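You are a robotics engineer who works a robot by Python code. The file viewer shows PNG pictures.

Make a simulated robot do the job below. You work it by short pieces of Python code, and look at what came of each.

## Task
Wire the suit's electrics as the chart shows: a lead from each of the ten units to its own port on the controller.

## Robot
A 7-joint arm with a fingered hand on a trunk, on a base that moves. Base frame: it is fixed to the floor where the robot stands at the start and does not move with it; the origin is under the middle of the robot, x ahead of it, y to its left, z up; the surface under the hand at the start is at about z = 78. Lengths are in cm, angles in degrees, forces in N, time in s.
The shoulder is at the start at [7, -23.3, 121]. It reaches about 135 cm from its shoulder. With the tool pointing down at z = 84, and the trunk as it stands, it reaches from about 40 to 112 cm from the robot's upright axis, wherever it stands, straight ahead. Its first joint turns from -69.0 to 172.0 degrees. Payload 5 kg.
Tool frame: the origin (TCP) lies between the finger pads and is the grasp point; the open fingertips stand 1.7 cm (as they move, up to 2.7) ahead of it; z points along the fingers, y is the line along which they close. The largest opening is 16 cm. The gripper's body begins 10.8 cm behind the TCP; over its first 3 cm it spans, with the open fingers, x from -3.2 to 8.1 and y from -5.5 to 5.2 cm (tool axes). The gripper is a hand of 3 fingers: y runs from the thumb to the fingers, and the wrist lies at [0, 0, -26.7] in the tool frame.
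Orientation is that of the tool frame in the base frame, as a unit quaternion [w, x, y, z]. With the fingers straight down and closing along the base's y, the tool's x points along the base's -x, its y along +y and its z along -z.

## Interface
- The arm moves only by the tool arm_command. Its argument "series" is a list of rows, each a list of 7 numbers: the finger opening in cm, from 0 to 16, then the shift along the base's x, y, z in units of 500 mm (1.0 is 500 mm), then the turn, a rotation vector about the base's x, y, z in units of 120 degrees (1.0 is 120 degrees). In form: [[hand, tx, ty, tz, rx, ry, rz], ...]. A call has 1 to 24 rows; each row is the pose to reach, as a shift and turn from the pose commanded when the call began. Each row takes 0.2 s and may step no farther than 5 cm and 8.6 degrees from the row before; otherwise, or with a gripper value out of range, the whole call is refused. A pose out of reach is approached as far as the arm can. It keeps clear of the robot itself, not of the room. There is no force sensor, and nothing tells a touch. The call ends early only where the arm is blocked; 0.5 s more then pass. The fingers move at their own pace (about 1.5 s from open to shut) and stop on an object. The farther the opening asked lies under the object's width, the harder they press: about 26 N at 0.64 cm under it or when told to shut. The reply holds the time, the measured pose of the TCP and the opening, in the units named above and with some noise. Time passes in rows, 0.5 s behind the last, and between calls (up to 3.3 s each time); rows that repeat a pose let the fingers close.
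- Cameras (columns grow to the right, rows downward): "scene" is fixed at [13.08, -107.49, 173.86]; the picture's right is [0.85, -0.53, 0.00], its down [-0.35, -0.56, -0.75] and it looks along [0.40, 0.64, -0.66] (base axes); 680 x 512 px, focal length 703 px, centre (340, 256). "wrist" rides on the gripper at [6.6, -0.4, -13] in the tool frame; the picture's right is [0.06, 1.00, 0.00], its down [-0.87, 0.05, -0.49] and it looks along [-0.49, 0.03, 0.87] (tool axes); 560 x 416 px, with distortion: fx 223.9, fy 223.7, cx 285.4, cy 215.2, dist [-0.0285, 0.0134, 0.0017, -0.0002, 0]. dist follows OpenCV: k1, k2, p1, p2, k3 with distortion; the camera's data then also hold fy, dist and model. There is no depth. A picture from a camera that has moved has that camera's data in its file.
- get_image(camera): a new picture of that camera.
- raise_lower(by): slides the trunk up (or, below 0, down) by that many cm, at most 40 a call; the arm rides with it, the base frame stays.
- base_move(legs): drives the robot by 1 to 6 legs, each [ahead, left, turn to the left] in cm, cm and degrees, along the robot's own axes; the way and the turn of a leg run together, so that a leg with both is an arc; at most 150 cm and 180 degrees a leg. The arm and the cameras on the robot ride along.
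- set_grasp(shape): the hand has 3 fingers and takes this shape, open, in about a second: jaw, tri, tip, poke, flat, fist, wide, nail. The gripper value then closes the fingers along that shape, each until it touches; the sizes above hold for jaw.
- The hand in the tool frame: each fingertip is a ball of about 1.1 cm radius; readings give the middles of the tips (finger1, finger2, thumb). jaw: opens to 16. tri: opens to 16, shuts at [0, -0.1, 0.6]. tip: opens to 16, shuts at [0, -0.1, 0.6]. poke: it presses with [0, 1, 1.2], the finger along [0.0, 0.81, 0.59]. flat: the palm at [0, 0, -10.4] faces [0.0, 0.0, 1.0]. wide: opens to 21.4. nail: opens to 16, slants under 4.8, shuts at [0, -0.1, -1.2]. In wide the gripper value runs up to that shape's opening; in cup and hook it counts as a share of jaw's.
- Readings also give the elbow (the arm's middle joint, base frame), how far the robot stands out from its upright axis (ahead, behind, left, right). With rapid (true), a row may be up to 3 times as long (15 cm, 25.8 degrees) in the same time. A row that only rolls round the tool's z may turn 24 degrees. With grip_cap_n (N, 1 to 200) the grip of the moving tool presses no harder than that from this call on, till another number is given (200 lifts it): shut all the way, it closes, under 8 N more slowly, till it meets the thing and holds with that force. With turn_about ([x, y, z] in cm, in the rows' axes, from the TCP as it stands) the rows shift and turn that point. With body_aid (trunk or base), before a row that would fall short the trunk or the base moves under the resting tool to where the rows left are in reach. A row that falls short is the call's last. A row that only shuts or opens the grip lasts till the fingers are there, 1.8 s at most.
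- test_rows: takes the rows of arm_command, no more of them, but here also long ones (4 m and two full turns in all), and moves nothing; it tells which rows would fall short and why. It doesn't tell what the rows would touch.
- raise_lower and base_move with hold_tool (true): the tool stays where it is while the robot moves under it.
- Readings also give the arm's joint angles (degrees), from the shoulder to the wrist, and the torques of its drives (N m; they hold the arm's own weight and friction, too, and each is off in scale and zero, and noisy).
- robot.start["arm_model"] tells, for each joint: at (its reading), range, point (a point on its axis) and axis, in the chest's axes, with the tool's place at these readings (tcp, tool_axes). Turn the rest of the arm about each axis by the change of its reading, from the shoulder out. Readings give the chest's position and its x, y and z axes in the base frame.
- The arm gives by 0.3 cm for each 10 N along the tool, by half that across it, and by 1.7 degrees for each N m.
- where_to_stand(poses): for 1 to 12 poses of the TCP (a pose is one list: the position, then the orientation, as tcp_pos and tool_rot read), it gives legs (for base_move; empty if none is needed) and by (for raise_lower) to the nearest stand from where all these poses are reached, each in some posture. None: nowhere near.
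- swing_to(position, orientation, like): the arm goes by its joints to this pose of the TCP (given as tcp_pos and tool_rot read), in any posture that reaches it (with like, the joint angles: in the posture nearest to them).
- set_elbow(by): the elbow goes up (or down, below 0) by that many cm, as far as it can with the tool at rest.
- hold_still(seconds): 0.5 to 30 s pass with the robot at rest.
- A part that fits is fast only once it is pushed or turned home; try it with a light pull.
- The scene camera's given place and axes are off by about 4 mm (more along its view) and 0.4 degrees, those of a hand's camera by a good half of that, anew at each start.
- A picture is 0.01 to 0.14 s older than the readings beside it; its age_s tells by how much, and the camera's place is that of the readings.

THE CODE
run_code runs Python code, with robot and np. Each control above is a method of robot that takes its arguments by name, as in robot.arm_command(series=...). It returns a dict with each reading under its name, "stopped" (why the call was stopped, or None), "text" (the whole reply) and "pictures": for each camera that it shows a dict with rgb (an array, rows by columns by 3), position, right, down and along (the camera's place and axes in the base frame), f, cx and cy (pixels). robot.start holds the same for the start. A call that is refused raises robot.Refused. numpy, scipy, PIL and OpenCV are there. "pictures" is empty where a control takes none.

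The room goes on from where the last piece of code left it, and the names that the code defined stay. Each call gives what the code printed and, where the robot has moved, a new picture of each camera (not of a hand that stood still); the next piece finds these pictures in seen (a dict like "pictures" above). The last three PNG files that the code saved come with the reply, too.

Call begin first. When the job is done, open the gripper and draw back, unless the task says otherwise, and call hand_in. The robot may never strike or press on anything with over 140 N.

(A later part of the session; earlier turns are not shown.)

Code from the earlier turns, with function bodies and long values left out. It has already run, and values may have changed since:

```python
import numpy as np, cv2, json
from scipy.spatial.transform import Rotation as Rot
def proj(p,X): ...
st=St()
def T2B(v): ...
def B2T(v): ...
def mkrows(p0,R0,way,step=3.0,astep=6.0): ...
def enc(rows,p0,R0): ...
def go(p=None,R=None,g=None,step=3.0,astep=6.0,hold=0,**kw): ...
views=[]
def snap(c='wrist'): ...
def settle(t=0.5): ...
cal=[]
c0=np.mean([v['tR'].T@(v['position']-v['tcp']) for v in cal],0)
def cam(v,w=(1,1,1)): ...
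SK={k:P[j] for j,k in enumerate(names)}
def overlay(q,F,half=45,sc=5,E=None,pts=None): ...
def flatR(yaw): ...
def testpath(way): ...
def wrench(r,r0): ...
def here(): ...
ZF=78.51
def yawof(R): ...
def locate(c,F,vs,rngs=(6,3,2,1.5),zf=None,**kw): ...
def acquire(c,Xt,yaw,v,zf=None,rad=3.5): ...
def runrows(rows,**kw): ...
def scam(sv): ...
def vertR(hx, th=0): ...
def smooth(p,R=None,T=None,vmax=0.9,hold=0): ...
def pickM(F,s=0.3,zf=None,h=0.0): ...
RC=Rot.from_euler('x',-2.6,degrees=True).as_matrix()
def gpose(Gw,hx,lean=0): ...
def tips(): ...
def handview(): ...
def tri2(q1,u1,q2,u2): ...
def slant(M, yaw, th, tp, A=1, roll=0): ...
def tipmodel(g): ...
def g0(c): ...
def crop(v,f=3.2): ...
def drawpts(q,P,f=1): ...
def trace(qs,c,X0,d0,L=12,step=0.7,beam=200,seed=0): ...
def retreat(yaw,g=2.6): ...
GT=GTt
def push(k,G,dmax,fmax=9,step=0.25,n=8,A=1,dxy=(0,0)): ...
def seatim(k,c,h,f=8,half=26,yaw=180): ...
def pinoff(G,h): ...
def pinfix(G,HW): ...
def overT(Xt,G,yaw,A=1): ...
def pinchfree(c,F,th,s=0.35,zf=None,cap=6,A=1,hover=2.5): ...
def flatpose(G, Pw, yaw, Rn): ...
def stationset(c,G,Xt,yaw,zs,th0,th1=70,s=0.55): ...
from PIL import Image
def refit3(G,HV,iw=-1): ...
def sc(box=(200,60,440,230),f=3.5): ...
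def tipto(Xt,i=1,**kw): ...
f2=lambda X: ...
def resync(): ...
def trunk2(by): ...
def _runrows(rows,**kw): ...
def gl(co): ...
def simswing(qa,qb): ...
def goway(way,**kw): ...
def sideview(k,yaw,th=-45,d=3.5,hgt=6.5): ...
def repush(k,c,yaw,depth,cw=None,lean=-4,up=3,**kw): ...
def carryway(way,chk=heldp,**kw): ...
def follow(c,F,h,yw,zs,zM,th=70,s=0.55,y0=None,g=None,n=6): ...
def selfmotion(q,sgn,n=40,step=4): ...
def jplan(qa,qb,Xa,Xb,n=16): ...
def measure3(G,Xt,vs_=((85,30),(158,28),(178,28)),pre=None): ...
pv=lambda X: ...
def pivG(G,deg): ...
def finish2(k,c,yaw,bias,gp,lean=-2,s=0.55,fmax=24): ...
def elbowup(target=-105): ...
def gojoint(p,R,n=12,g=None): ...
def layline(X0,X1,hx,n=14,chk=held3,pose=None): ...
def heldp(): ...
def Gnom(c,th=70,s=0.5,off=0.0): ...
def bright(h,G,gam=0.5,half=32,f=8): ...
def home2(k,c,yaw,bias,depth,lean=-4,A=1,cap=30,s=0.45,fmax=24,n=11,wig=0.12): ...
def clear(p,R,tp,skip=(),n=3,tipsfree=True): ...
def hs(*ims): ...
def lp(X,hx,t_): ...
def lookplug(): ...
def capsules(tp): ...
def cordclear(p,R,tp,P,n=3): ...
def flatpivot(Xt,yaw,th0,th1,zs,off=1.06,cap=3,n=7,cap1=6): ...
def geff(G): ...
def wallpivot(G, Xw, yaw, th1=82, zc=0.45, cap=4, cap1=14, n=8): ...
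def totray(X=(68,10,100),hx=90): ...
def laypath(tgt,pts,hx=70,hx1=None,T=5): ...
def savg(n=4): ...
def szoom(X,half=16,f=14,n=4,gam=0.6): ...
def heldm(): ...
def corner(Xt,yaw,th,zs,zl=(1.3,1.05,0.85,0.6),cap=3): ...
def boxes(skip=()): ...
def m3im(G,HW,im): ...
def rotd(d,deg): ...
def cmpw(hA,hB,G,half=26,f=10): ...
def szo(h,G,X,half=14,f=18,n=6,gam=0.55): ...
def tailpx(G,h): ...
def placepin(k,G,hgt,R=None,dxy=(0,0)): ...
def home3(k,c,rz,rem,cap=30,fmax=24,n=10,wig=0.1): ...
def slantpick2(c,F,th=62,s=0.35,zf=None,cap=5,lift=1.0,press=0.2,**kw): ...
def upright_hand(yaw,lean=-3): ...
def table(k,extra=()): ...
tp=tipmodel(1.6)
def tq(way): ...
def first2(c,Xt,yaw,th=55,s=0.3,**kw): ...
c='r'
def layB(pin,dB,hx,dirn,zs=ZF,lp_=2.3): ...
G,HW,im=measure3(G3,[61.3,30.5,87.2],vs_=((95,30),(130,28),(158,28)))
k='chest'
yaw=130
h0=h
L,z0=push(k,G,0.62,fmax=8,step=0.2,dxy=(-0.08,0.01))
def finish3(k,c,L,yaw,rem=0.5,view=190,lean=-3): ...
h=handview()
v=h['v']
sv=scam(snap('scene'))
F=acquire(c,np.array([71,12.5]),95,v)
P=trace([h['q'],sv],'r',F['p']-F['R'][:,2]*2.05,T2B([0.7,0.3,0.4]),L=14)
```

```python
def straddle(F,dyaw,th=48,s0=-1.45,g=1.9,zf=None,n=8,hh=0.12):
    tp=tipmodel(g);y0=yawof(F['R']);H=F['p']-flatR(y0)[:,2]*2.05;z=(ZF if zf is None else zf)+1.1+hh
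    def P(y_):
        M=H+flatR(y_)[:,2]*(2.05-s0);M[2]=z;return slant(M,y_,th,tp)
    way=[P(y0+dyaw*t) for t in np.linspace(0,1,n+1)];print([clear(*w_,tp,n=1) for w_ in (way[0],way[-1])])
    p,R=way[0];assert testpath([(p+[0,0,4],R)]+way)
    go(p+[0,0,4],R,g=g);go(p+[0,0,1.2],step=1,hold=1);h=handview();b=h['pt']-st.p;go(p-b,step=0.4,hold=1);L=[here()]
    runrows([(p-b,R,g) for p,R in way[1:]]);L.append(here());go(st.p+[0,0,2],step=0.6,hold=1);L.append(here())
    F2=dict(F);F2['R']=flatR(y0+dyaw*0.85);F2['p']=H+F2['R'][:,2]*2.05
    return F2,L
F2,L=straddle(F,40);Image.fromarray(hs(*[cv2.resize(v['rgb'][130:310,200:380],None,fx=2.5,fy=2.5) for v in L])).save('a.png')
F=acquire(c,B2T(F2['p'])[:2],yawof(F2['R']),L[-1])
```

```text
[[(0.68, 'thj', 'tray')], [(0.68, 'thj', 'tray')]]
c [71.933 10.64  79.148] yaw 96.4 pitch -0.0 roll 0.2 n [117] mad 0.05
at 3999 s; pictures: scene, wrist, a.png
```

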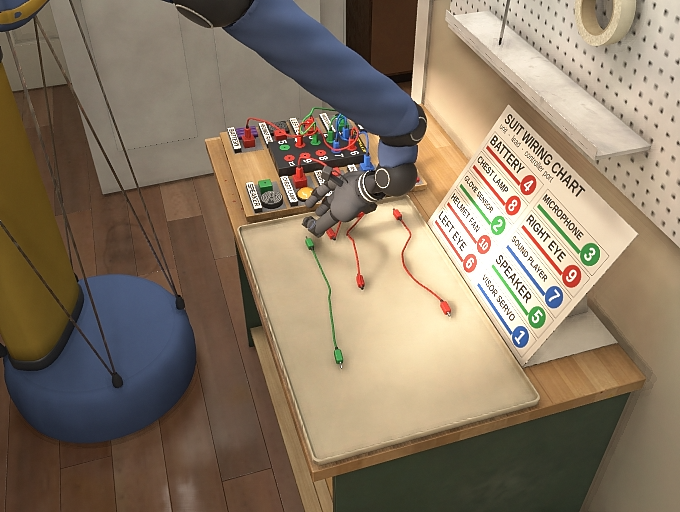

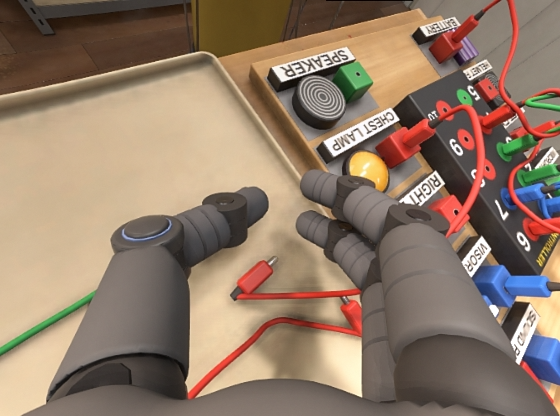

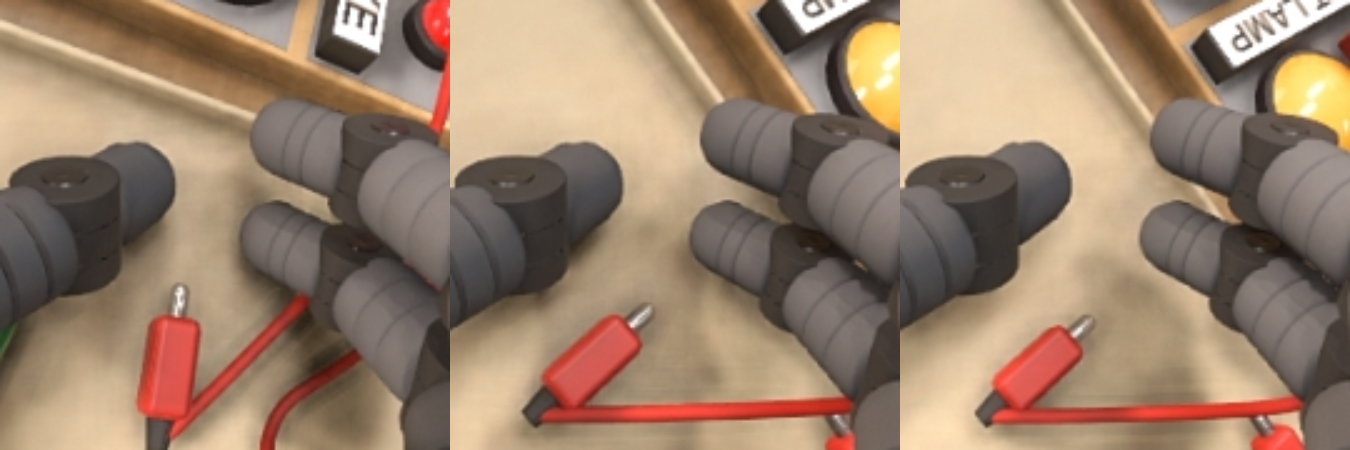

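```python
go(st.p+[0,0,5]);goway([slant(T2B([71,9,88]),95,20,tp)],g=2.2);h=handview();sv=scam(snap('scene'));F=locate(c,F,[h['v']])
P=trace([h['q'],sv],'r',F['p']-F['R'][:,2]*2.05,T2B([0.6,0.7,0.2]),L=12);print(B2T(P)[::2].round(1))
H=F['p']-F['R'][:,2]*2.05
for th in (30,38,46):
    out=[]
    for yw in (130,140,150,165,180):
        M=H+flatR(yw)[:,2]*1.75;M[2]=79.6;out.append('%d:%s'%(yw,tq([slant(M+[0,0,8],(yw+100)/2,25,tp),slant(M+[0,0,6],yw,th,tp),slant(M,yw,th,tp)])))
    print(th,' '.join(out))
def thumbpose(X,hx,th,roll,g):
    R=vertR(hx)@Rot.from_euler('x',roll,degrees=True).as_matrix()@Rot.from_euler('y',th,degrees=True).as_matrix()@RC;return T2B(X)-R@tipmodel(g)[2],R
for roll in (-14,14):
    p,R=thumbpose([73.4,12.5,79.7],10,25,roll,7);print(roll,B2T(p+tipmodel(7)@R.T).round(1).tolist(),clear(p,R,tipmodel(7),n=2),cordclear(p,R,tipmodel(7),P,n=2),tq([thumbpose([73.4,12.5,87],50,25,roll,7),(p,R)]))
```

```text
c [71.838 10.712 79.148] yaw 96.3 pitch 0.2 roll -0.4 n [83] mad 0.07
[[72.2  8.8 79.3]
 [72.9 10.  79.6]
 [73.7 11.1 80.1]
 [74.4 12.1 80.7]
 [75.1 13.1 81.4]
 [75.7 14.2 82.1]
 [76.2 15.2 82.8]
 [76.6 16.2 83.7]
 [76.7 17.3 84.6]]
30 130:ok 140:ok 150:ok 165:ok 180:ok
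38 130:ok 140:ok 150:ok 165:ok 180:ok
46 130:ok 140:ok 150:-- 165:s 180:s
-14 [[76.1, 4.2, 82.8], [73.5, 3.4, 81.6], [73.4, 12.5, 79.7]] [(1.01, 'thj', 'tray'), (1.16, 'thmid', 'tray')] [(0.05, 'thtip', 5, -0.7), (1.63, 'thj', 7, -0.2)] ok
14 [[76.2, 3.7, 78.4], [73.5, 3.5, 77.1], [73.4, 12.5, 79.7]] [(-1.35, 'f2j', 'tray'), (-1.2, 'f2mid', 'tray')] [(0.05, 'thtip', 5, -0.7), (1.19, 'thj', 7, 0.7)] ok
at 4002 s; pictures: scene, wrist
```

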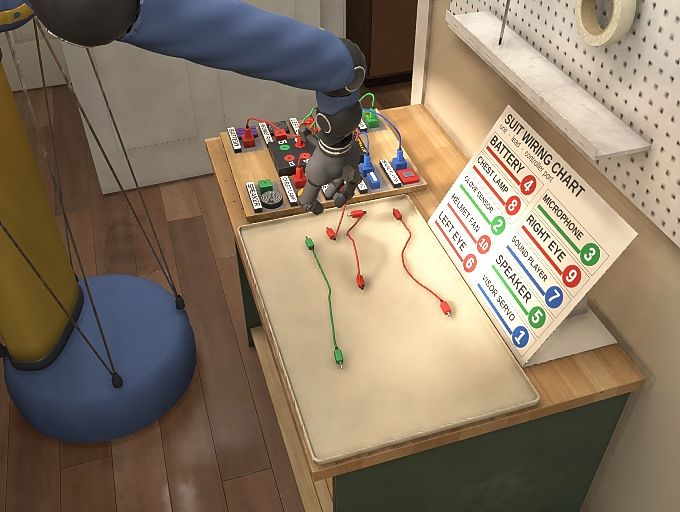

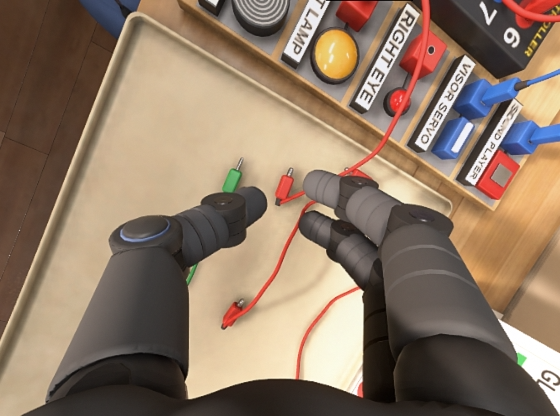

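```python
def thumbturn(F,y1,hx=10,th=25,roll=-14,g=7,rad=3.7,zf=None,sgn=1):
    H=B2T(F['p']-F['R'][:,2]*2.05);y0=yawof(F['R']);z=(ZF if zf is None else zf)+1.22
    pt=lambda a,r=rad,dz=0:[H[0]+r*np.cos(np.radians(a)),H[1]+r*np.sin(np.radians(a)),z+dz]
    TP=lambda X:thumbpose(X,hx,th,roll,g)
    a0=y0-sgn*24;a1=y1-sgn*22
    goway([thumbpose(pt(a0+sgn*6,rad+1.2,8),55,th,roll,g),TP(pt(a0+sgn*6,rad+1.2,5))],g=g);go(*TP(pt(a0+sgn*6,rad+1.2,1.6)),step=1,hold=1)
    h=handview();b=h['pt']+h['Rt']@np.array(tips())[2]-(st.p+st.R@tipmodel(g)[2]);print(b.round(2),tips())
    way=[TP(pt(a0+sgn*6,rad+1.2)),TP(pt(a0))]+[TP(pt(a)) for a in np.linspace(a0,a1,9)[1:]]
    runrows(mkrows(st.p,st.R,[(p-b,R,g) for p,R in way],0.5,5));v=here();s1=sc((300,190,380,260),6)
    go(st.p-T2B([np.cos(np.radians(a1+sgn*90)),np.sin(np.radians(a1+sgn*90)),0])*0.4,step=0.4);go(st.p+[0,0,6],step=1.2);return v,s1
v,s1=thumbturn(F,160)
goway([slant(T2B([71,9,89]),60,20,tp),slant(T2B([72.5,8,87]),140,20,tp)],g=2.2);h=handview();sv=scam(snap('scene'))
F=acquire(c,np.array([70.2,9.4]),158,h['v']);Image.fromarray(hs(v['rgb'],s1)).save('a.png')
```

```text
[ 0.15 -0.09  0.01] [[1.51, 4.58, 0.72], [-1.53, 4.52, 0.61], [0.05, -4.71, 0.52]]
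c [71.418  9.162 79.144] yaw 106.2 pitch 0.1 roll -0.5 n [72] mad 0.06
at 4025 s; pictures: scene, wrist, a.png
```

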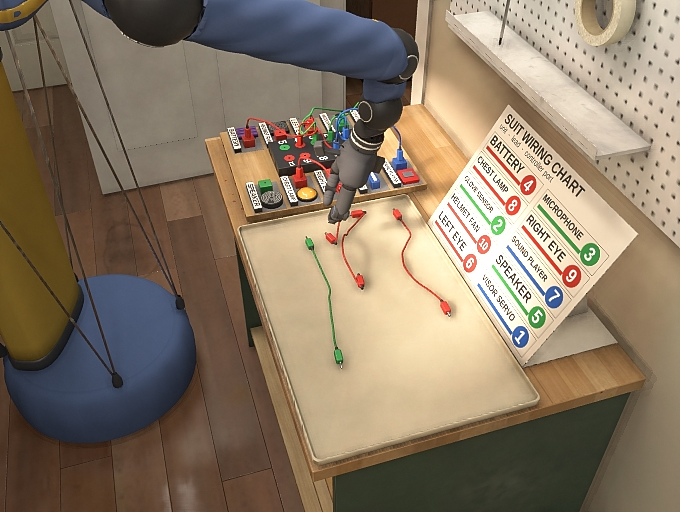

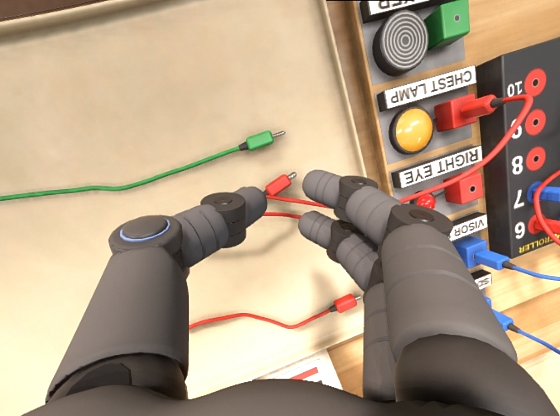

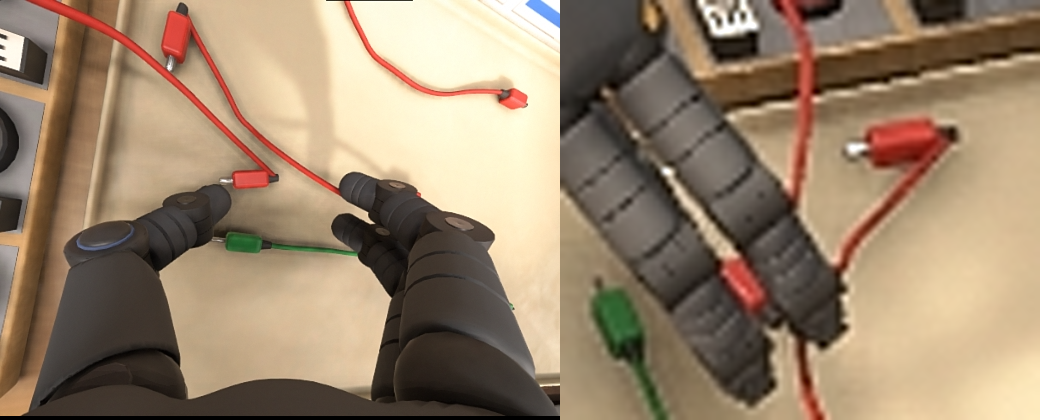

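```python
P=trace([h['q'],sv],'r',F['p']-F['R'][:,2]*2.05,T2B([0.5,0.8,0.2]),L=10);print(B2T(P)[::2].round(1))
H=B2T(F['p']-F['R'][:,2]*2.05);y0=yawof(F['R']);print(H)
for r_ in (3.8,4.1,4.4):
    for da in (20,23,26):
        X=[H[0]+r_*np.cos(np.radians(y0-da)),H[1]+r_*np.sin(np.radians(y0-da)),ZF+1.22]
        p,R=thumbpose(X,10,25,-14,7);print(r_,da,'pin %.2f'%(r_*np.sin(np.radians(da))-1.22),min(cordclear(p+[0,0,dz],R,tipmodel(7),P,n=1) for dz in (0,0.7,1.4,2)))
Image.fromarray(hs(drawpts(h['q'],P,2.5)[300:700,600:1100],drawpts(sv,P,6)[1100:1500,1850:2250])).save('a.png')
```

```text
[[71.8  7.3 79. ]
 [72.3  8.5 79.4]
 [73.   9.6 79.8]
 [73.6 10.9 80.2]
 [74.2 12.1 80.6]
 [74.9 13.2 81. ]
 [75.5 14.3 81.6]
 [76.1 15.4 82.2]]
[71.989  7.193 79.138]
3.8 20 pin 0.08 [(0.05, 'thtip', 5, -0.2)]
3.8 23 pin 0.26 [(-0.11, 'thtip', 5, -0.2)]
3.8 26 pin 0.45 [(-0.28, 'thtip', 5, -0.2)]
4.1 20 pin 0.18 [(0.16, 'thtip', 6, 0.2)]
4.1 23 pin 0.38 [(-0.04, 'thtip', 6, 0.2)]
4.1 26 pin 0.58 [(-0.25, 'thtip', 6, 0.2)]
4.4 20 pin 0.28 [(0.26, 'thtip', 6, 0.2)]
4.4 23 pin 0.50 [(0.05, 'thtip', 6, 0.2)]
4.4 26 pin 0.71 [(-0.15, 'thtip', 6, 0.2)]
at 4025 s; pictures: a.png
```

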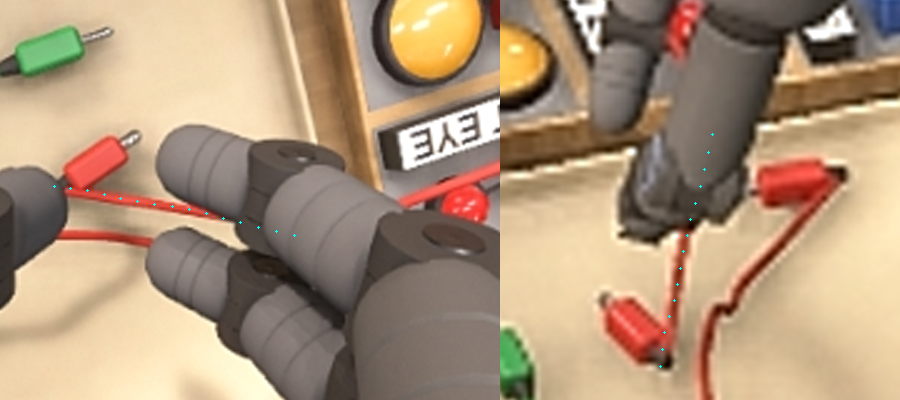

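```python
def thumbpush(pts,hx=10,th=25,roll=-14,g=7,zf=None,via=55):
    z=(ZF if zf is None else zf)+1.22;TP=lambda X,dz=0:thumbpose([X[0],X[1],z+dz],hx,th,roll,g)
    print(clear(*TP(pts[0]),tipmodel(g),n=2),clear(*TP(pts[-1]),tipmodel(g),n=2))
    goway([thumbpose([pts[0][0],pts[0][1],z+9],via,th,roll,g),TP(pts[0],5)],g=g);go(*TP(pts[0],1.6),step=1,hold=1)
    h=handview();b=h['pt']+h['Rt']@np.array(tips())[2]-(st.p+st.R@tipmodel(g)[2]);go(TP(pts[0])[0]-b,step=0.5);L=[here()]
    for X in pts[1:]:
        go(TP(X)[0]-b,step=0.35,hold=1);L.append(here())
    return L
a=lambda y_:np.array([np.cos(np.radians(y_)),np.sin(np.radians(y_))])
C0=B2T(F['p'])[:2]-a(y0)*1.05
pts=[C0+a(y0+90)*2.1,C0+a(y0+90)*1.0,C0+a(y0+90)*1.0+a(y0-75)*0.9]
go(st.p+[0,0,3]);goway([slant(T2B([71,8,90]),90,20,tp)])
L=thumbpush(pts)
Image.fromarray(hs(*[cv2.resize(v['rgb'][110:290,170:350],None,fx=2.5,fy=2.5) for v in L])).save('a.png')
```

```text
[(1.04, 'thj', 'tray'), (1.19, 'thmid', 'tray')] [(1.04, 'thj', 'tray'), (1.19, 'thmid', 'tray')]
Traceback (most recent call last):
  File "code23", line 4, in pnp
    q=q or cam(v);ob=[]
           ~~~^^^
  File "code13", line 28, in cam
    return fix(withpose(v,*blend(v,w)),HE)
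                           ~~~~~^^^^^
  File "code12", line 10, in blend
    P=poses(v);w=np.array(w,float)/sum(w)
  File "code12", line 7, in poses
    C=np.c_[v['right'],v['down'],v['along']];U,_,Vt=np.linalg.svd(C);Rc=U@Vt@C0.T
                                                                        ~~~~^~~~~
ValueError: matmul: Input operand 1 has a mismatch in its core dimension 0, with gufunc signature (n?,k),(k,m?)->(n?,m?) (size 2 is different from 3)
at 4035 s; pictures: scene, wrist
```

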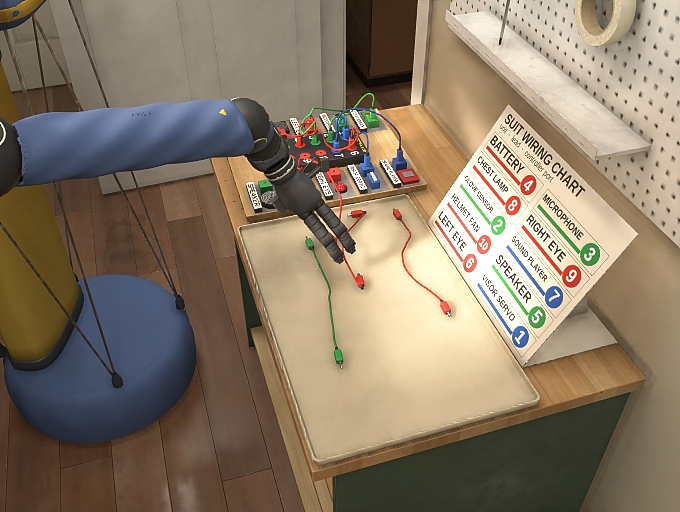

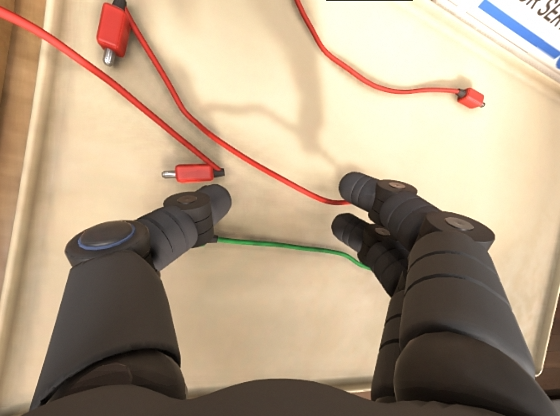

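```python
print(type(cal),len(cal))
C0=np.mean([v_['tR'].T@np.c_[v_['right'],v_['down'],v_['along']] for v_ in cal],0);U_,_,Vt_=np.linalg.svd(C0);C0=U_@Vt_;print(C0.round(3),c0)
Cchk=np.mean([v_['tR'].T@np.c_[v_['right'],v_['down'],v_['along']] for v_ in views[-400:] if 'tR' in v_],0);print(np.degrees(np.linalg.norm(Rot.from_matrix(Cchk@C0.T).as_rotvec())))
# names that helper functions read as globals: never reuse these
import dis,types,builtins
GL=set()
for n_,f_ in list(globals().items()):
    if isinstance(f_,types.FunctionType) and f_.__code__.co_filename.startswith('code'):
        stk=[f_.__code__]
        while stk:
            co=stk.pop();stk+=[x for x in co.co_consts if isinstance(x,types.CodeType)]
            GL|={i.argval for i in dis.get_instructions(co) if i.opname=='LOAD_GLOBAL'}
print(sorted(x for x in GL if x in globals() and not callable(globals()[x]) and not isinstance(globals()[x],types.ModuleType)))
z=ZF+1.22;TP=lambda X,dz=0:thumbpose([X[0],X[1],z+dz],10,25,-14,7)
h=handview();b=h['pt']+h['Rt']@np.array(tips())[2]-(st.p+st.R@tipmodel(7)[2]);print(b.round(2));go(TP(pts[0])[0]-b,step=0.5);L=[here()]
for X in pts[1:]:
    go(TP(X)[0]-b,step=0.35,hold=1);L.append(here())
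Image.fromarray(hs(*[cv2.resize(v['rgb'][110:290,130:310],None,fx=2.5,fy=2.5) for v in L])).save('a.png')
```

```text
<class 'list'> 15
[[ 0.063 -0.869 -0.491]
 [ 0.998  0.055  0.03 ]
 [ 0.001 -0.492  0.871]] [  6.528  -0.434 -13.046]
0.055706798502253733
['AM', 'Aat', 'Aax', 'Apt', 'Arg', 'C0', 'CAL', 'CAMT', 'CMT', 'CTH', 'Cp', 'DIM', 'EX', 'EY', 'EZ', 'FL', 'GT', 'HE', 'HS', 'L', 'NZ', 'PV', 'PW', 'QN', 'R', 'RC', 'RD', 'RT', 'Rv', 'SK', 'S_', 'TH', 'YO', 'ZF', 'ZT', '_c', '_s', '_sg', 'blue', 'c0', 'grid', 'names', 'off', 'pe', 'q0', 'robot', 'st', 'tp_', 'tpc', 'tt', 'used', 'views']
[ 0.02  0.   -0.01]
at 4040 s; pictures: scene, wrist, a.png
```

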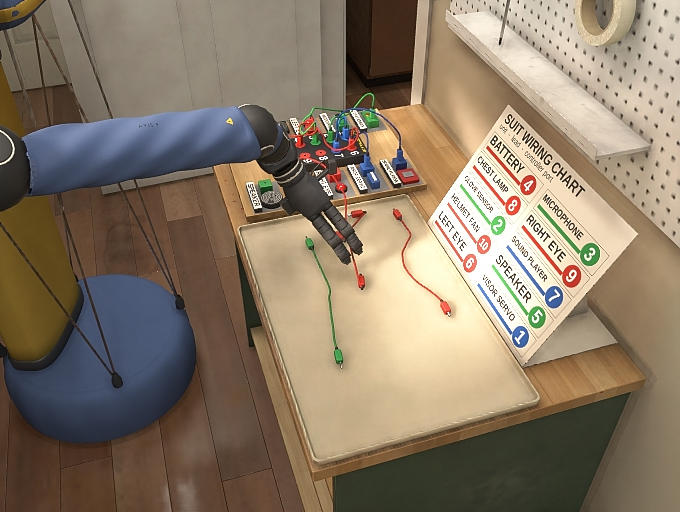

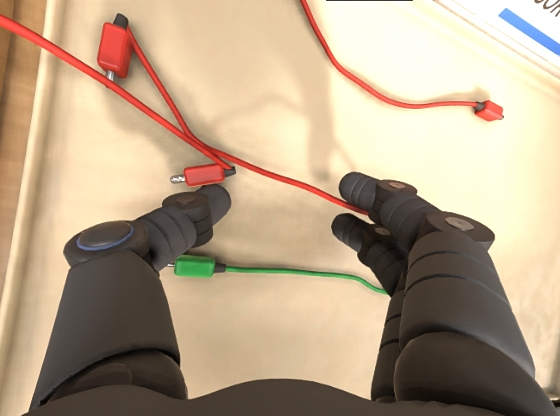

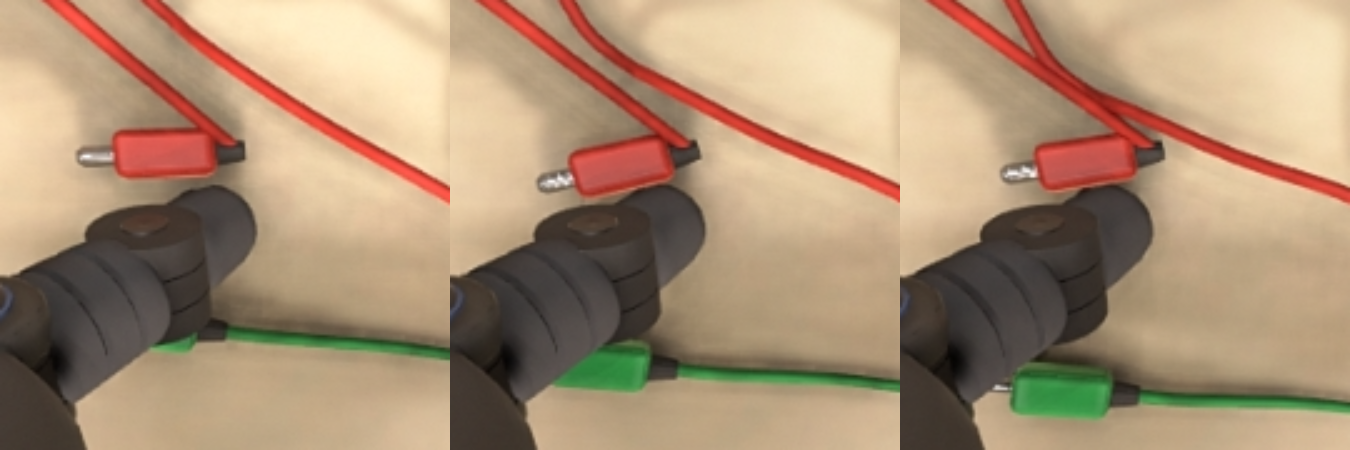

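```python
go(st.p+T2B([-0.5,0,0.3]),step=0.4);go(st.p+[0,0,6],step=1.2)
goway([slant(T2B([73,9,91]),55,20,tp)],g=2.2);h=handview();sv=scam(snap('scene'))
F=acquire(c,np.array([73.3,9.5]),112,h['v'])
P=trace([h['q'],sv],'r',F['p']-F['R'][:,2]*2.05,T2B([0.4,0.85,0.3]),L=19);print(B2T(P)[::2].round(1))
Image.fromarray(hs(drawpts(h['q'],P,1.5)[0:450,200:700],drawpts(sv,P,4.5)[620:1120,1280:1720])).save('a.png')
```

```text
c [73.187  9.278 79.145] yaw 113.1 pitch -0.1 roll 0.1 n [48] mad 0.02
[[74.   7.6 79.4]
 [74.4  8.8 79.8]
 [74.9 10.  80.3]
 [75.3 11.2 80.9]
 [75.7 12.5 81.4]
 [76.1 13.7 81.9]
 [76.5 14.9 82.4]
 [76.8 16.2 83. ]
 [76.9 17.4 83.7]
 [76.6 18.7 84.1]
 [76.1 19.9 84.7]
 [75.7 21.1 85.2]
 [75.3 22.3 85.9]
 [74.7 23.4 86.5]]
at 4045 s; pictures: scene, wrist, a.png
```

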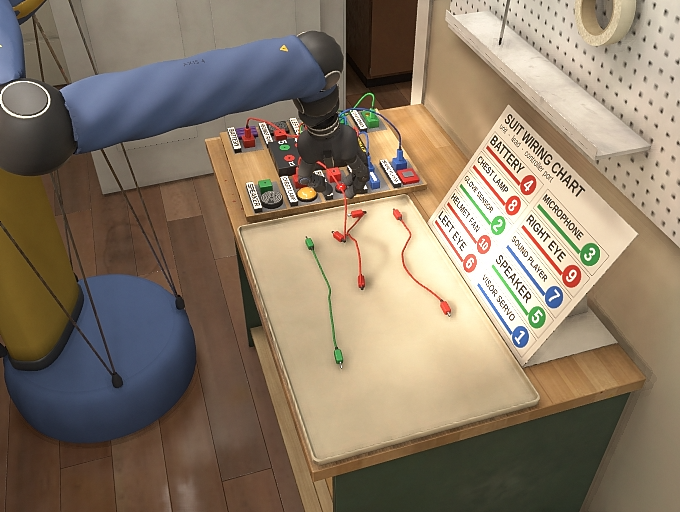

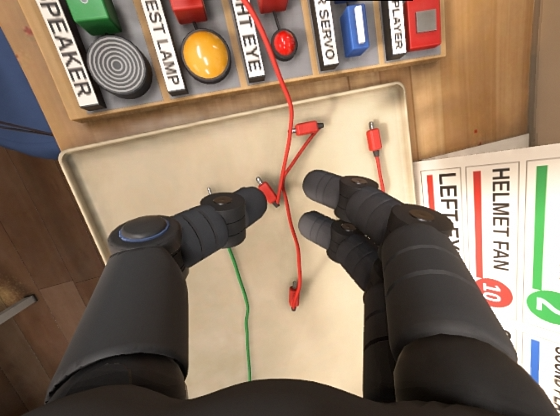

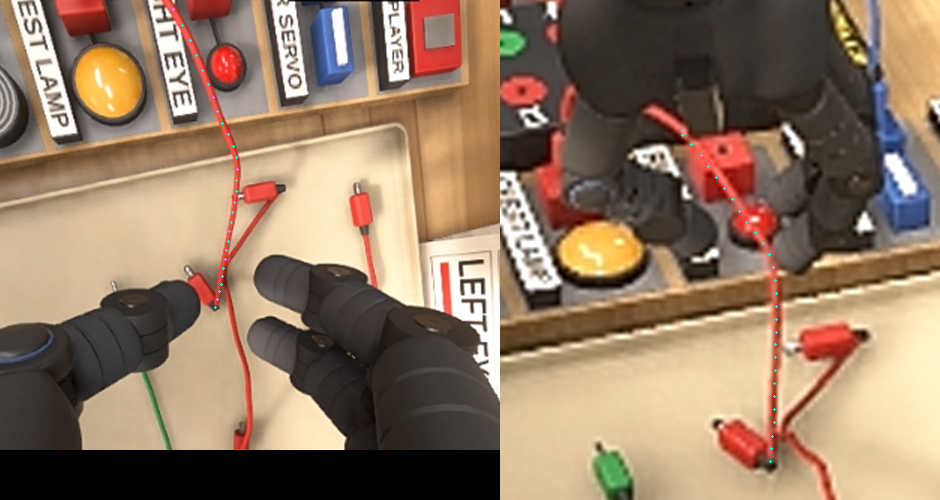

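```python
Xp=B2T(P[14]);dd=B2T(P[16]-P[12]);hx=np.degrees(np.arctan2(dd[1],dd[0]));sl=np.degrees(np.arctan2(dd[2],np.hypot(*dd[:2])));print(Xp,hx,sl,GT)
p,R=lp(Xp,hx,sl);print(clear(p,R,tipmodel(1.6)))
goway([(p+[0,0,4],R)],g=1.8,grip_cap_n=4);go(p+[0,0,0.0],step=1,hold=1);v0=here()
go(g=0,hold=5);v1=here();print(tips())
go(st.p+[0,0,2],step=0.7);v2=here()
Image.fromarray(hs(crop(v0),crop(v1),crop(v2))).save('a.png')
```

```text
[76.795 16.177 83.036] 81.08373453394796 26.444204627442986 [ 0.   -0.09  0.57]
[(2.2, 'thtip', 'rimL'), (2.72, 'f1tip', 'rimL'), (2.91, 'f2tip', 'rimL')]
[[1.47, 0.72, 0.74], [-1.46, 0.63, 0.78], [0.09, -1.07, 0.6]]
at 4052 s; pictures: scene, wrist, a.png
```

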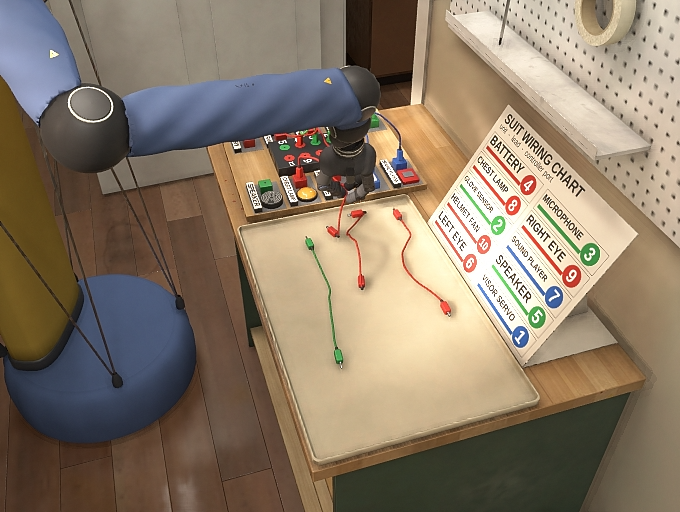

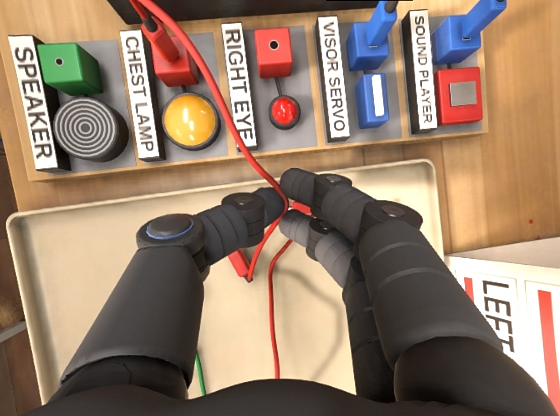

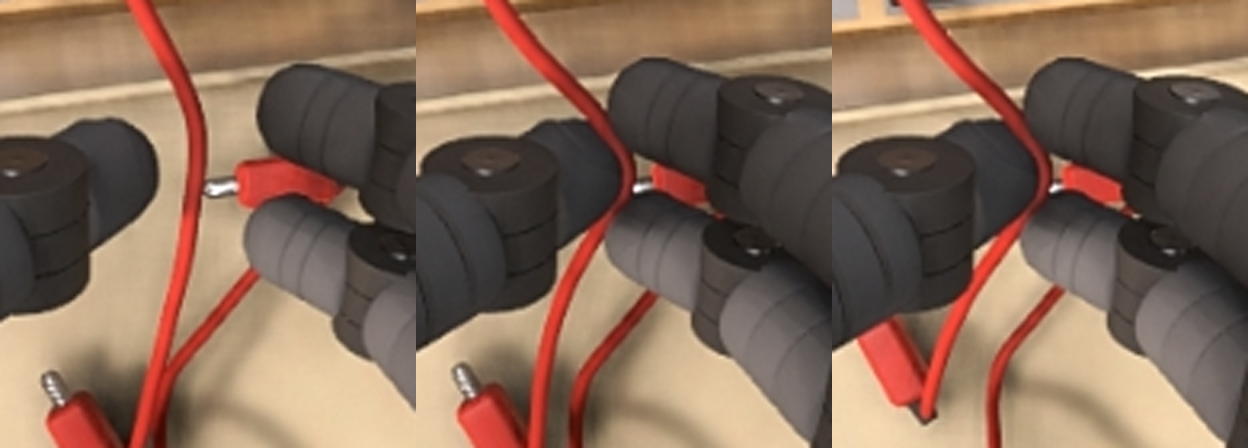

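```python
ANC=np.array([69.7,28.67,86])
def cordgo(X,hx,th,T=None,hold=1,lim=16.8):
    d=np.linalg.norm(np.array(X)-ANC);assert d<lim,d
    p,R=lp(X,hx,th);assert testpath([(p,R)]);smooth(p,R,T=T,hold=hold)
cordgo([75,16,89.5],81,40);cordgo([72.5,15,94],75,50,hold=4);s0=sc((270,130,400,280),4);v0=here()
cordgo([64.5,15.2,93.5],50,50,hold=4);s1=sc((250,130,380,280),4);h=handview();sv=scam(snap('scene'))
Image.fromarray(hs(s0,s1)).save('a.png')
```

```text
at 4063 s; pictures: scene, wrist, a.png
```

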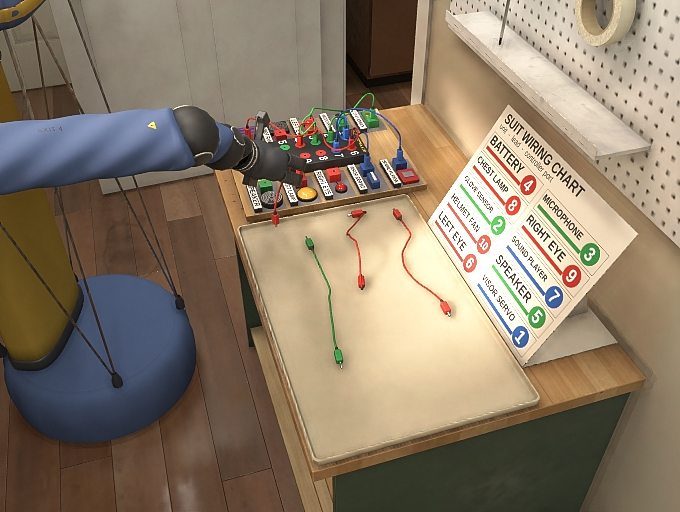

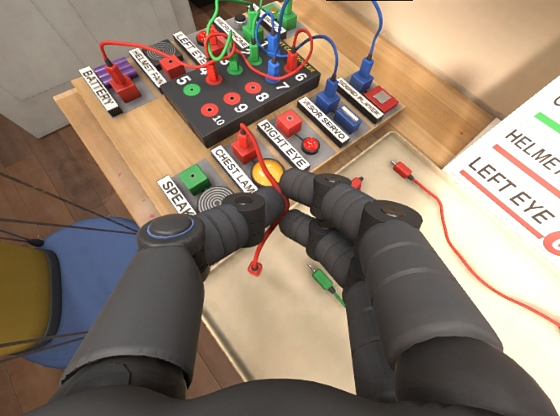

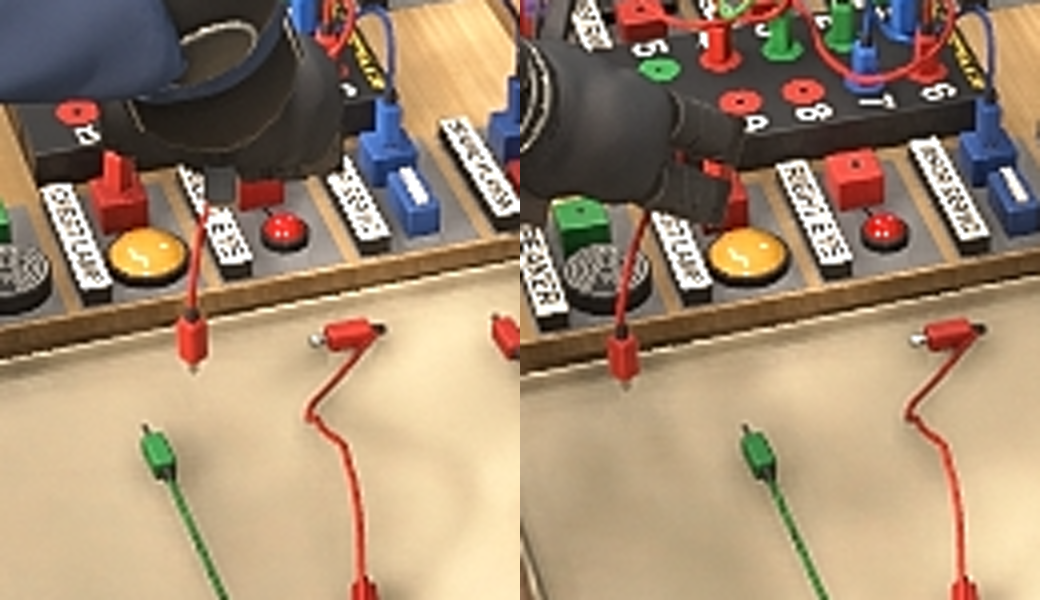

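```python
X,e=tri2(sv,(275.8,219.5),h['q'],(254.5,268.5));print(B2T(X),e)
cordgo([65.5,13.6,91.6],55,25,hold=4,lim=17);h=handview();sv=scam(snap('scene'))
Image.fromarray(sc((250,150,330,260),6)).save('a.png')
```

```text
[61.027 14.432 82.513] 0.17470128307900568
at 4067 s; pictures: scene, wrist, a.png
```

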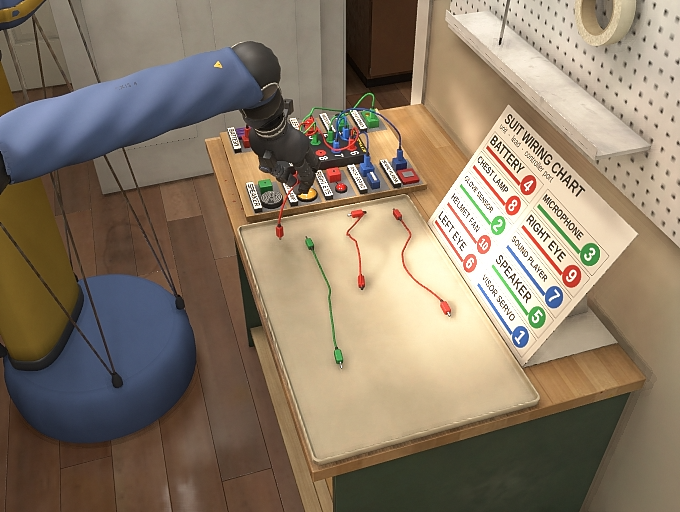

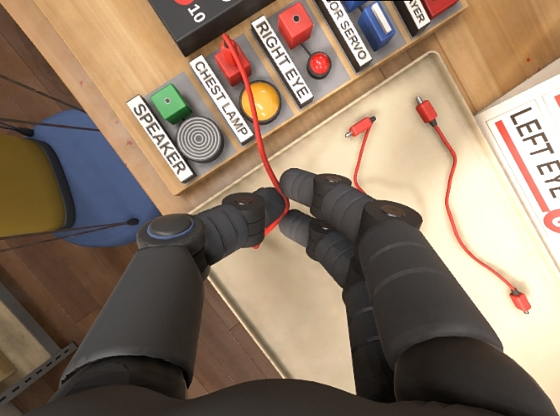

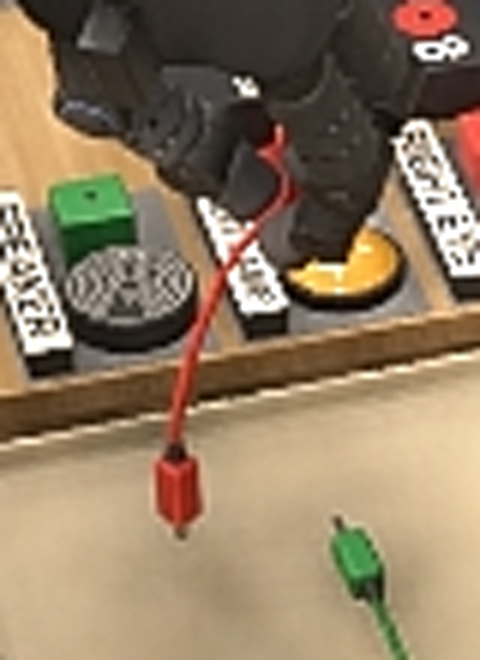

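```python
for yw in (200,215,230,245):
    M=T2B([59,8,79.6]);print(yw,tq([slant(M+[0,0,12],100,10,tp),slant(M+[0,0,10],160,10,tp),slant(M+[0,0,8],yw,15,tp),slant(M+[0,0,6],yw,40,tp),slant(M,yw,40,tp)]),end=' ')
cordgo([65.6,13.6,91.0],60,25,T=5,lim=17)
rows=mkrows(st.p,st.R,[(*lp(X_,hx_,25),0) for X_,hx_ in (([67.2,15,90.3],63),([68.8,16.6,88.4],66),([70.2,18,85.5],70))],0.6,4);assert testpath([r_[:2] for r_ in rows[::4]]);runrows(rows)
s0=sc((250,150,350,260),5);v0=here()
Image.fromarray(hs(s0,v0['rgb'])).save('a.png')
```

```text
200 ok 215 -- 230 -- 245 --
at 4073 s; pictures: scene, wrist, a.png
```

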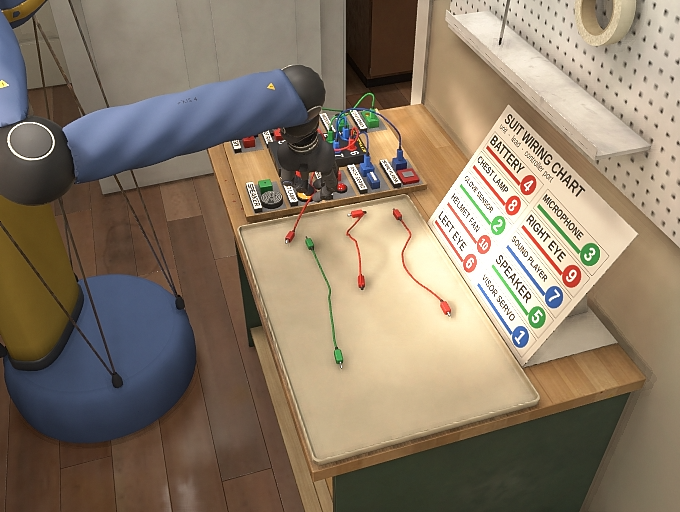

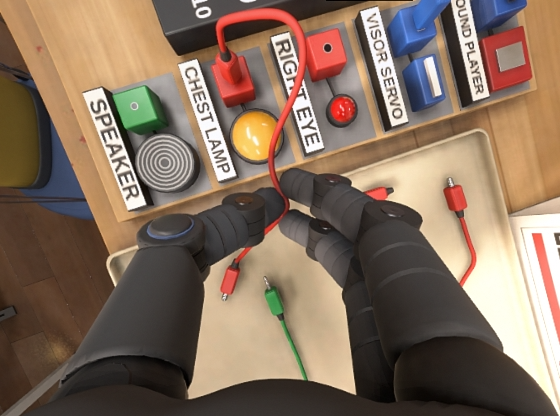

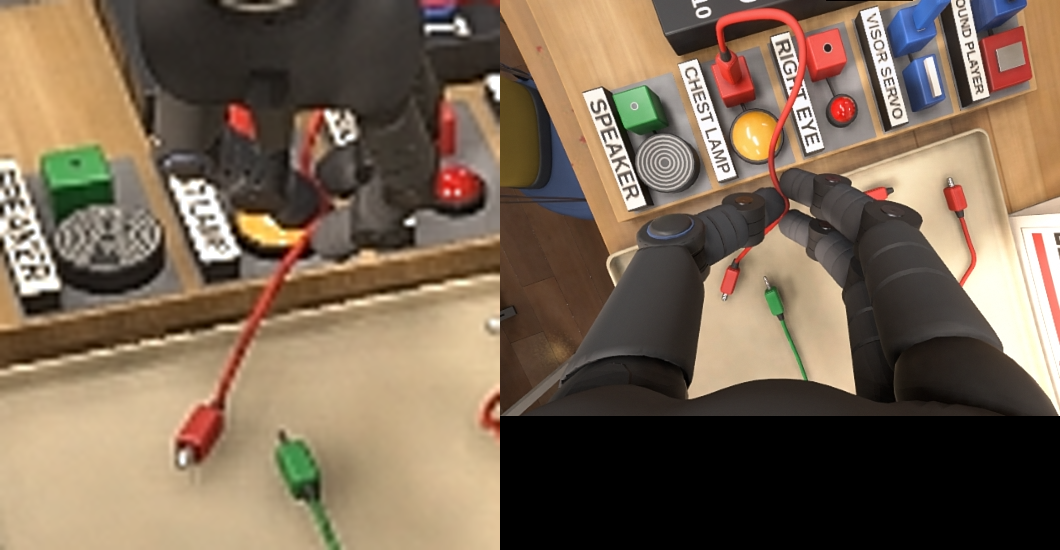

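```python
cordgo([72,14.8,84],48,24,T=12);s0=sc((250,170,350,270),4)
cordgo([68.8,12.6,82.8],40,22,T=14,lim=17);s1=sc((250,170,350,270),4)
go(g=2.5,hold=3);smooth(st.p+T2B([0.5,-0.8,5]),T=10,hold=3);s2=sc((250,170,350,270),4)
goway([gpose(T2B([66,8,91]),100),gpose(T2B([64,9,89]),160)]);h=handview();sv=scam(snap('scene'))
Image.fromarray(hs(s0,s1,s2)).save('a.png')
F=acquire(c,np.array([59.5,9.5]),195,h['v'])
```

```text
c [62.067  9.266 79.154] yaw -112.6 pitch 0.0 roll -1.0 n [99] mad 0.05
at 4088 s; pictures: scene, wrist, a.png
```

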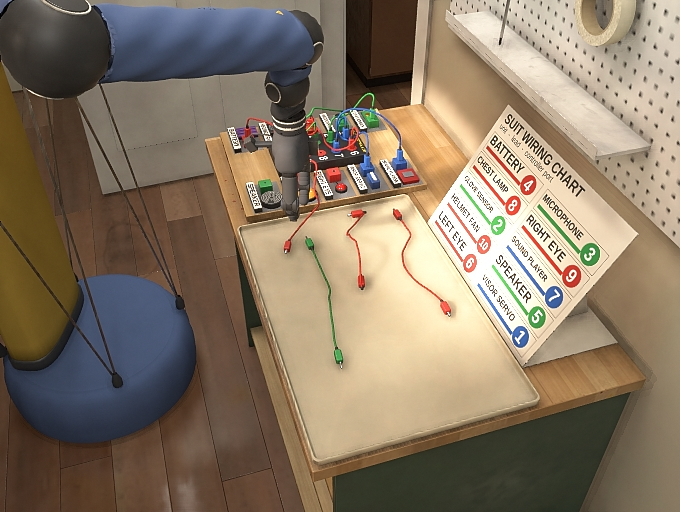

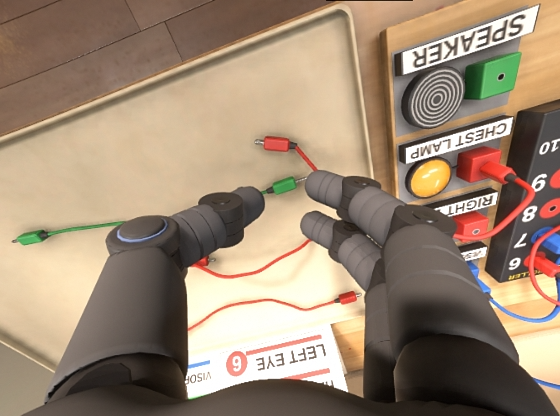

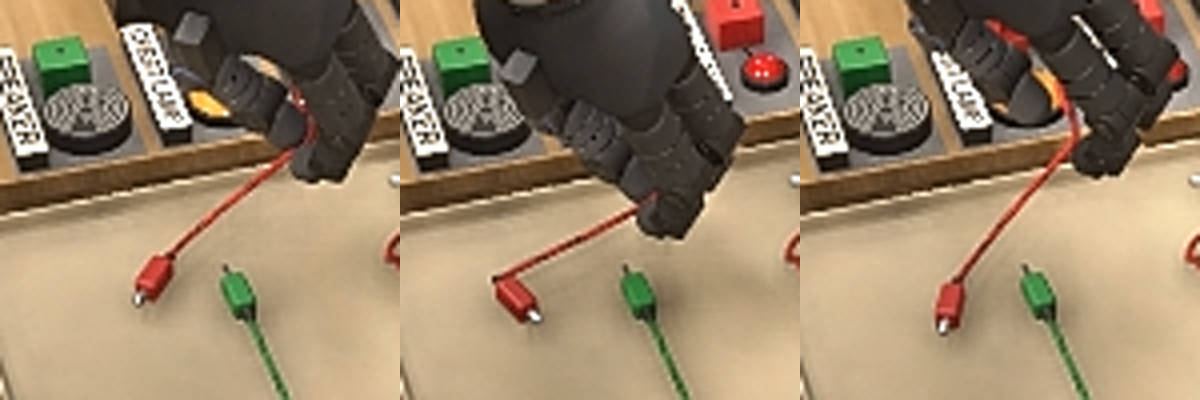

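```python
print(st.last['joint angles']);yw=yawof(F['R'])%360;M=pickM(F,0.3)
for th in (25,32,40):
    way=[slant(M+[0,0,9],205,5,tp),slant(M+[0,0,8],yw,10,tp),slant(M+[0,0,6],yw,th,tp),slant(M,yw,th,tp)]
    print(th,robot.test_rows(series=enc([(p,R,st.g) for p,R in way],st.p,st.R))['text'][:330])
print([ (j['range']) for j in robot.start['arm_model']['joints']] if 'joints' in robot.start['arm_model'] else robot.start['arm_model'].keys())
```

```text
[71.1, 49.8, -97.2, 105.5, -69.7, -16.0, 53.6]
25 every row is in reach
fingertips at the last pose, as now bent (base frame): [[59.8, -8.8, 80.8], [60.5, -6.2, 79.6], [64.5, -9.0, 79.5]]
32 every row is in reach
fingertips at the last pose, as now bent (base frame): [[59.9, -8.7, 81.1], [60.5, -6.2, 79.6], [64.5, -9.0, 79.5]]
40 every row is in reach
fingertips at the last pose, as now bent (base frame): [[60.0, -8.5, 81.5], [60.5, -6.2, 79.6], [64.5, -9.0, 79.5]]
dict_keys(['at', 'range', 'point', 'axis', 'slides', 'tcp', 'tool_axes'])
at 4088 s; pictures: scene, wrist
```

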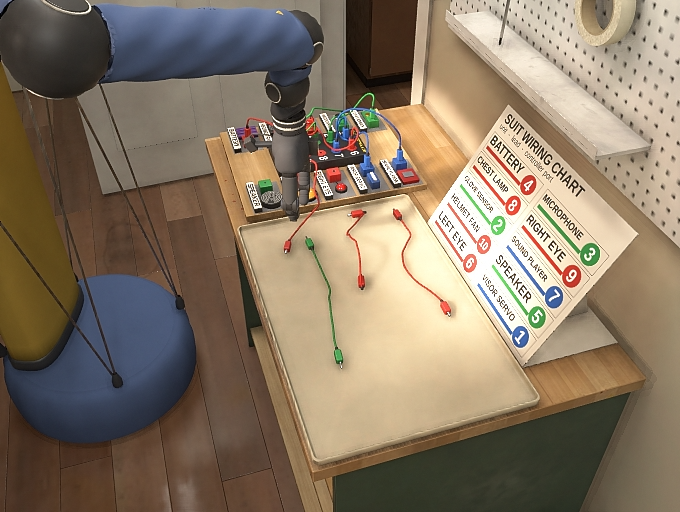

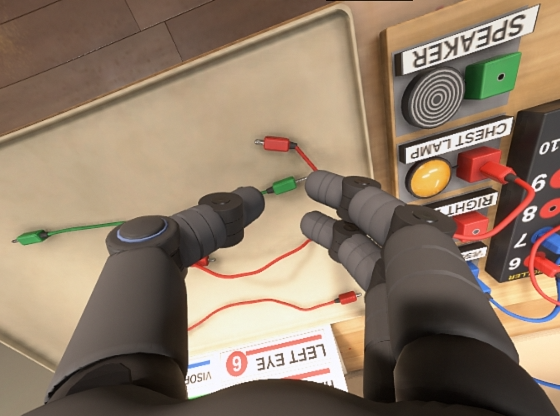

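```python
pts_=T2B(np.array([[57.65,21.2,81.1],[59.55,21.2,81.1],[57.65,30.6,81.1],[59.55,30.6,81.1],[60.5,27.47,82.1],[60.5,29.87,82.1],[62.9,27.47,82.1],[62.9,29.87,82.1]]))
Image.fromarray(drawpts(h['q'],pts_,5)[50:650,1900:2750]).save('b.png')
th=40;print(clear(*slant(M,yw,th,tp),tp))
goway([slant(M+[0,0,9],205,5,tp),slant(M+[0,0,8],yw,10,tp),slant(M+[0,0,6],yw,th,tp)],g=1.6);print(st.last['joint angles'])
G,im=slantpick2(c,F,th=th,s=0.3,cap=6,press=0.15);Image.fromarray(im).save('a.png')
```

```text
Traceback (most recent call last):
  File "code493", line 1, in <module>
    pts_=T2B(np.array([[57.65,21.2,81.1],[59.55,21.2,81.1],[57.65,30.6,81.1],[59.55,30.6,81.1],[60.5,27.47,82.1],[60.5,29.87,82.1],[62.9,27.47,82.1],[62.9,29.87,82.1]]))
  File "code3", line 11, in T2B
    def T2B(v): return RT@np.array(v,float)
                       ~~^~~~~~~~~~~~~~~~~~
ValueError: matmul: Input operand 1 has a mismatch in its core dimension 0, with gufunc signature (n?,k),(k,m?)->(n?,m?) (size 8 is different from 3)
at 4088 s; pictures: none, as the robot has not moved
```

```python
pts_=np.array([T2B(x) for x in [[57.65,21.2,81.1],[59.55,21.2,81.1],[57.65,30.6,81.1],[59.55,30.6,81.1],[60.5,27.47,82.1],[60.5,29.87,82.1],[62.9,27.47,82.1],[62.9,29.87,82.1]]])
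im=cv2.resize(h['q']['rgb'],None,fx=5,fy=5,interpolation=cv2.INTER_CUBIC)
for u in proj(h['q'],pts_): cv2.circle(im,(int((u[0]+.5)*5),int((u[1]+.5)*5)),4,(0,255,255),-1)
Image.fromarray(im[50:650,1900:2750]).save('b.png')
th=40;print(clear(*slant(M,yw,th,tp),tp))
goway([slant(M+[0,0,9],205,5,tp),slant(M+[0,0,8],yw,10,tp),slant(M+[0,0,6],yw,th,tp)],g=1.6);print(st.last['joint angles'])
G,im=slantpick2(c,F,th=th,s=0.3,cap=6,press=0.15);Image.fromarray(im).save('a.png')
```

```text
[(0.77, 'thj', 'tray'), (0.92, 'thmid', 'tray'), (1.64, 'f2j', 'tray')]
[87.1, 12.5, -138.8, 94.2, -80.7, -7.2, -22.4]
c [62.192  9.323 79.137] yaw -113.0 pitch -0.3 roll -0.5 n [96] mad 0.06
c [62.131  9.308 79.137] yaw -112.9 pitch -0.2 roll -0.5 n [124] mad 0.11
F [-0.5 -0.6 10.4] h [2.64 1.22 1.27] [[1.5, 1.13, 0.47], [-1.43, 1.72, 0.54], [0.02, -0.99, 0.24]] 3.09
[[1.56, 1.06, 0.63], [-1.55, 1.55, 0.61], [-0.06, -1.41, 0.44]] 3.32 th_eff 40 yaw 0 s 0.39 off -0.36
at 4105 s; pictures: scene, wrist, b.png, a.png
```

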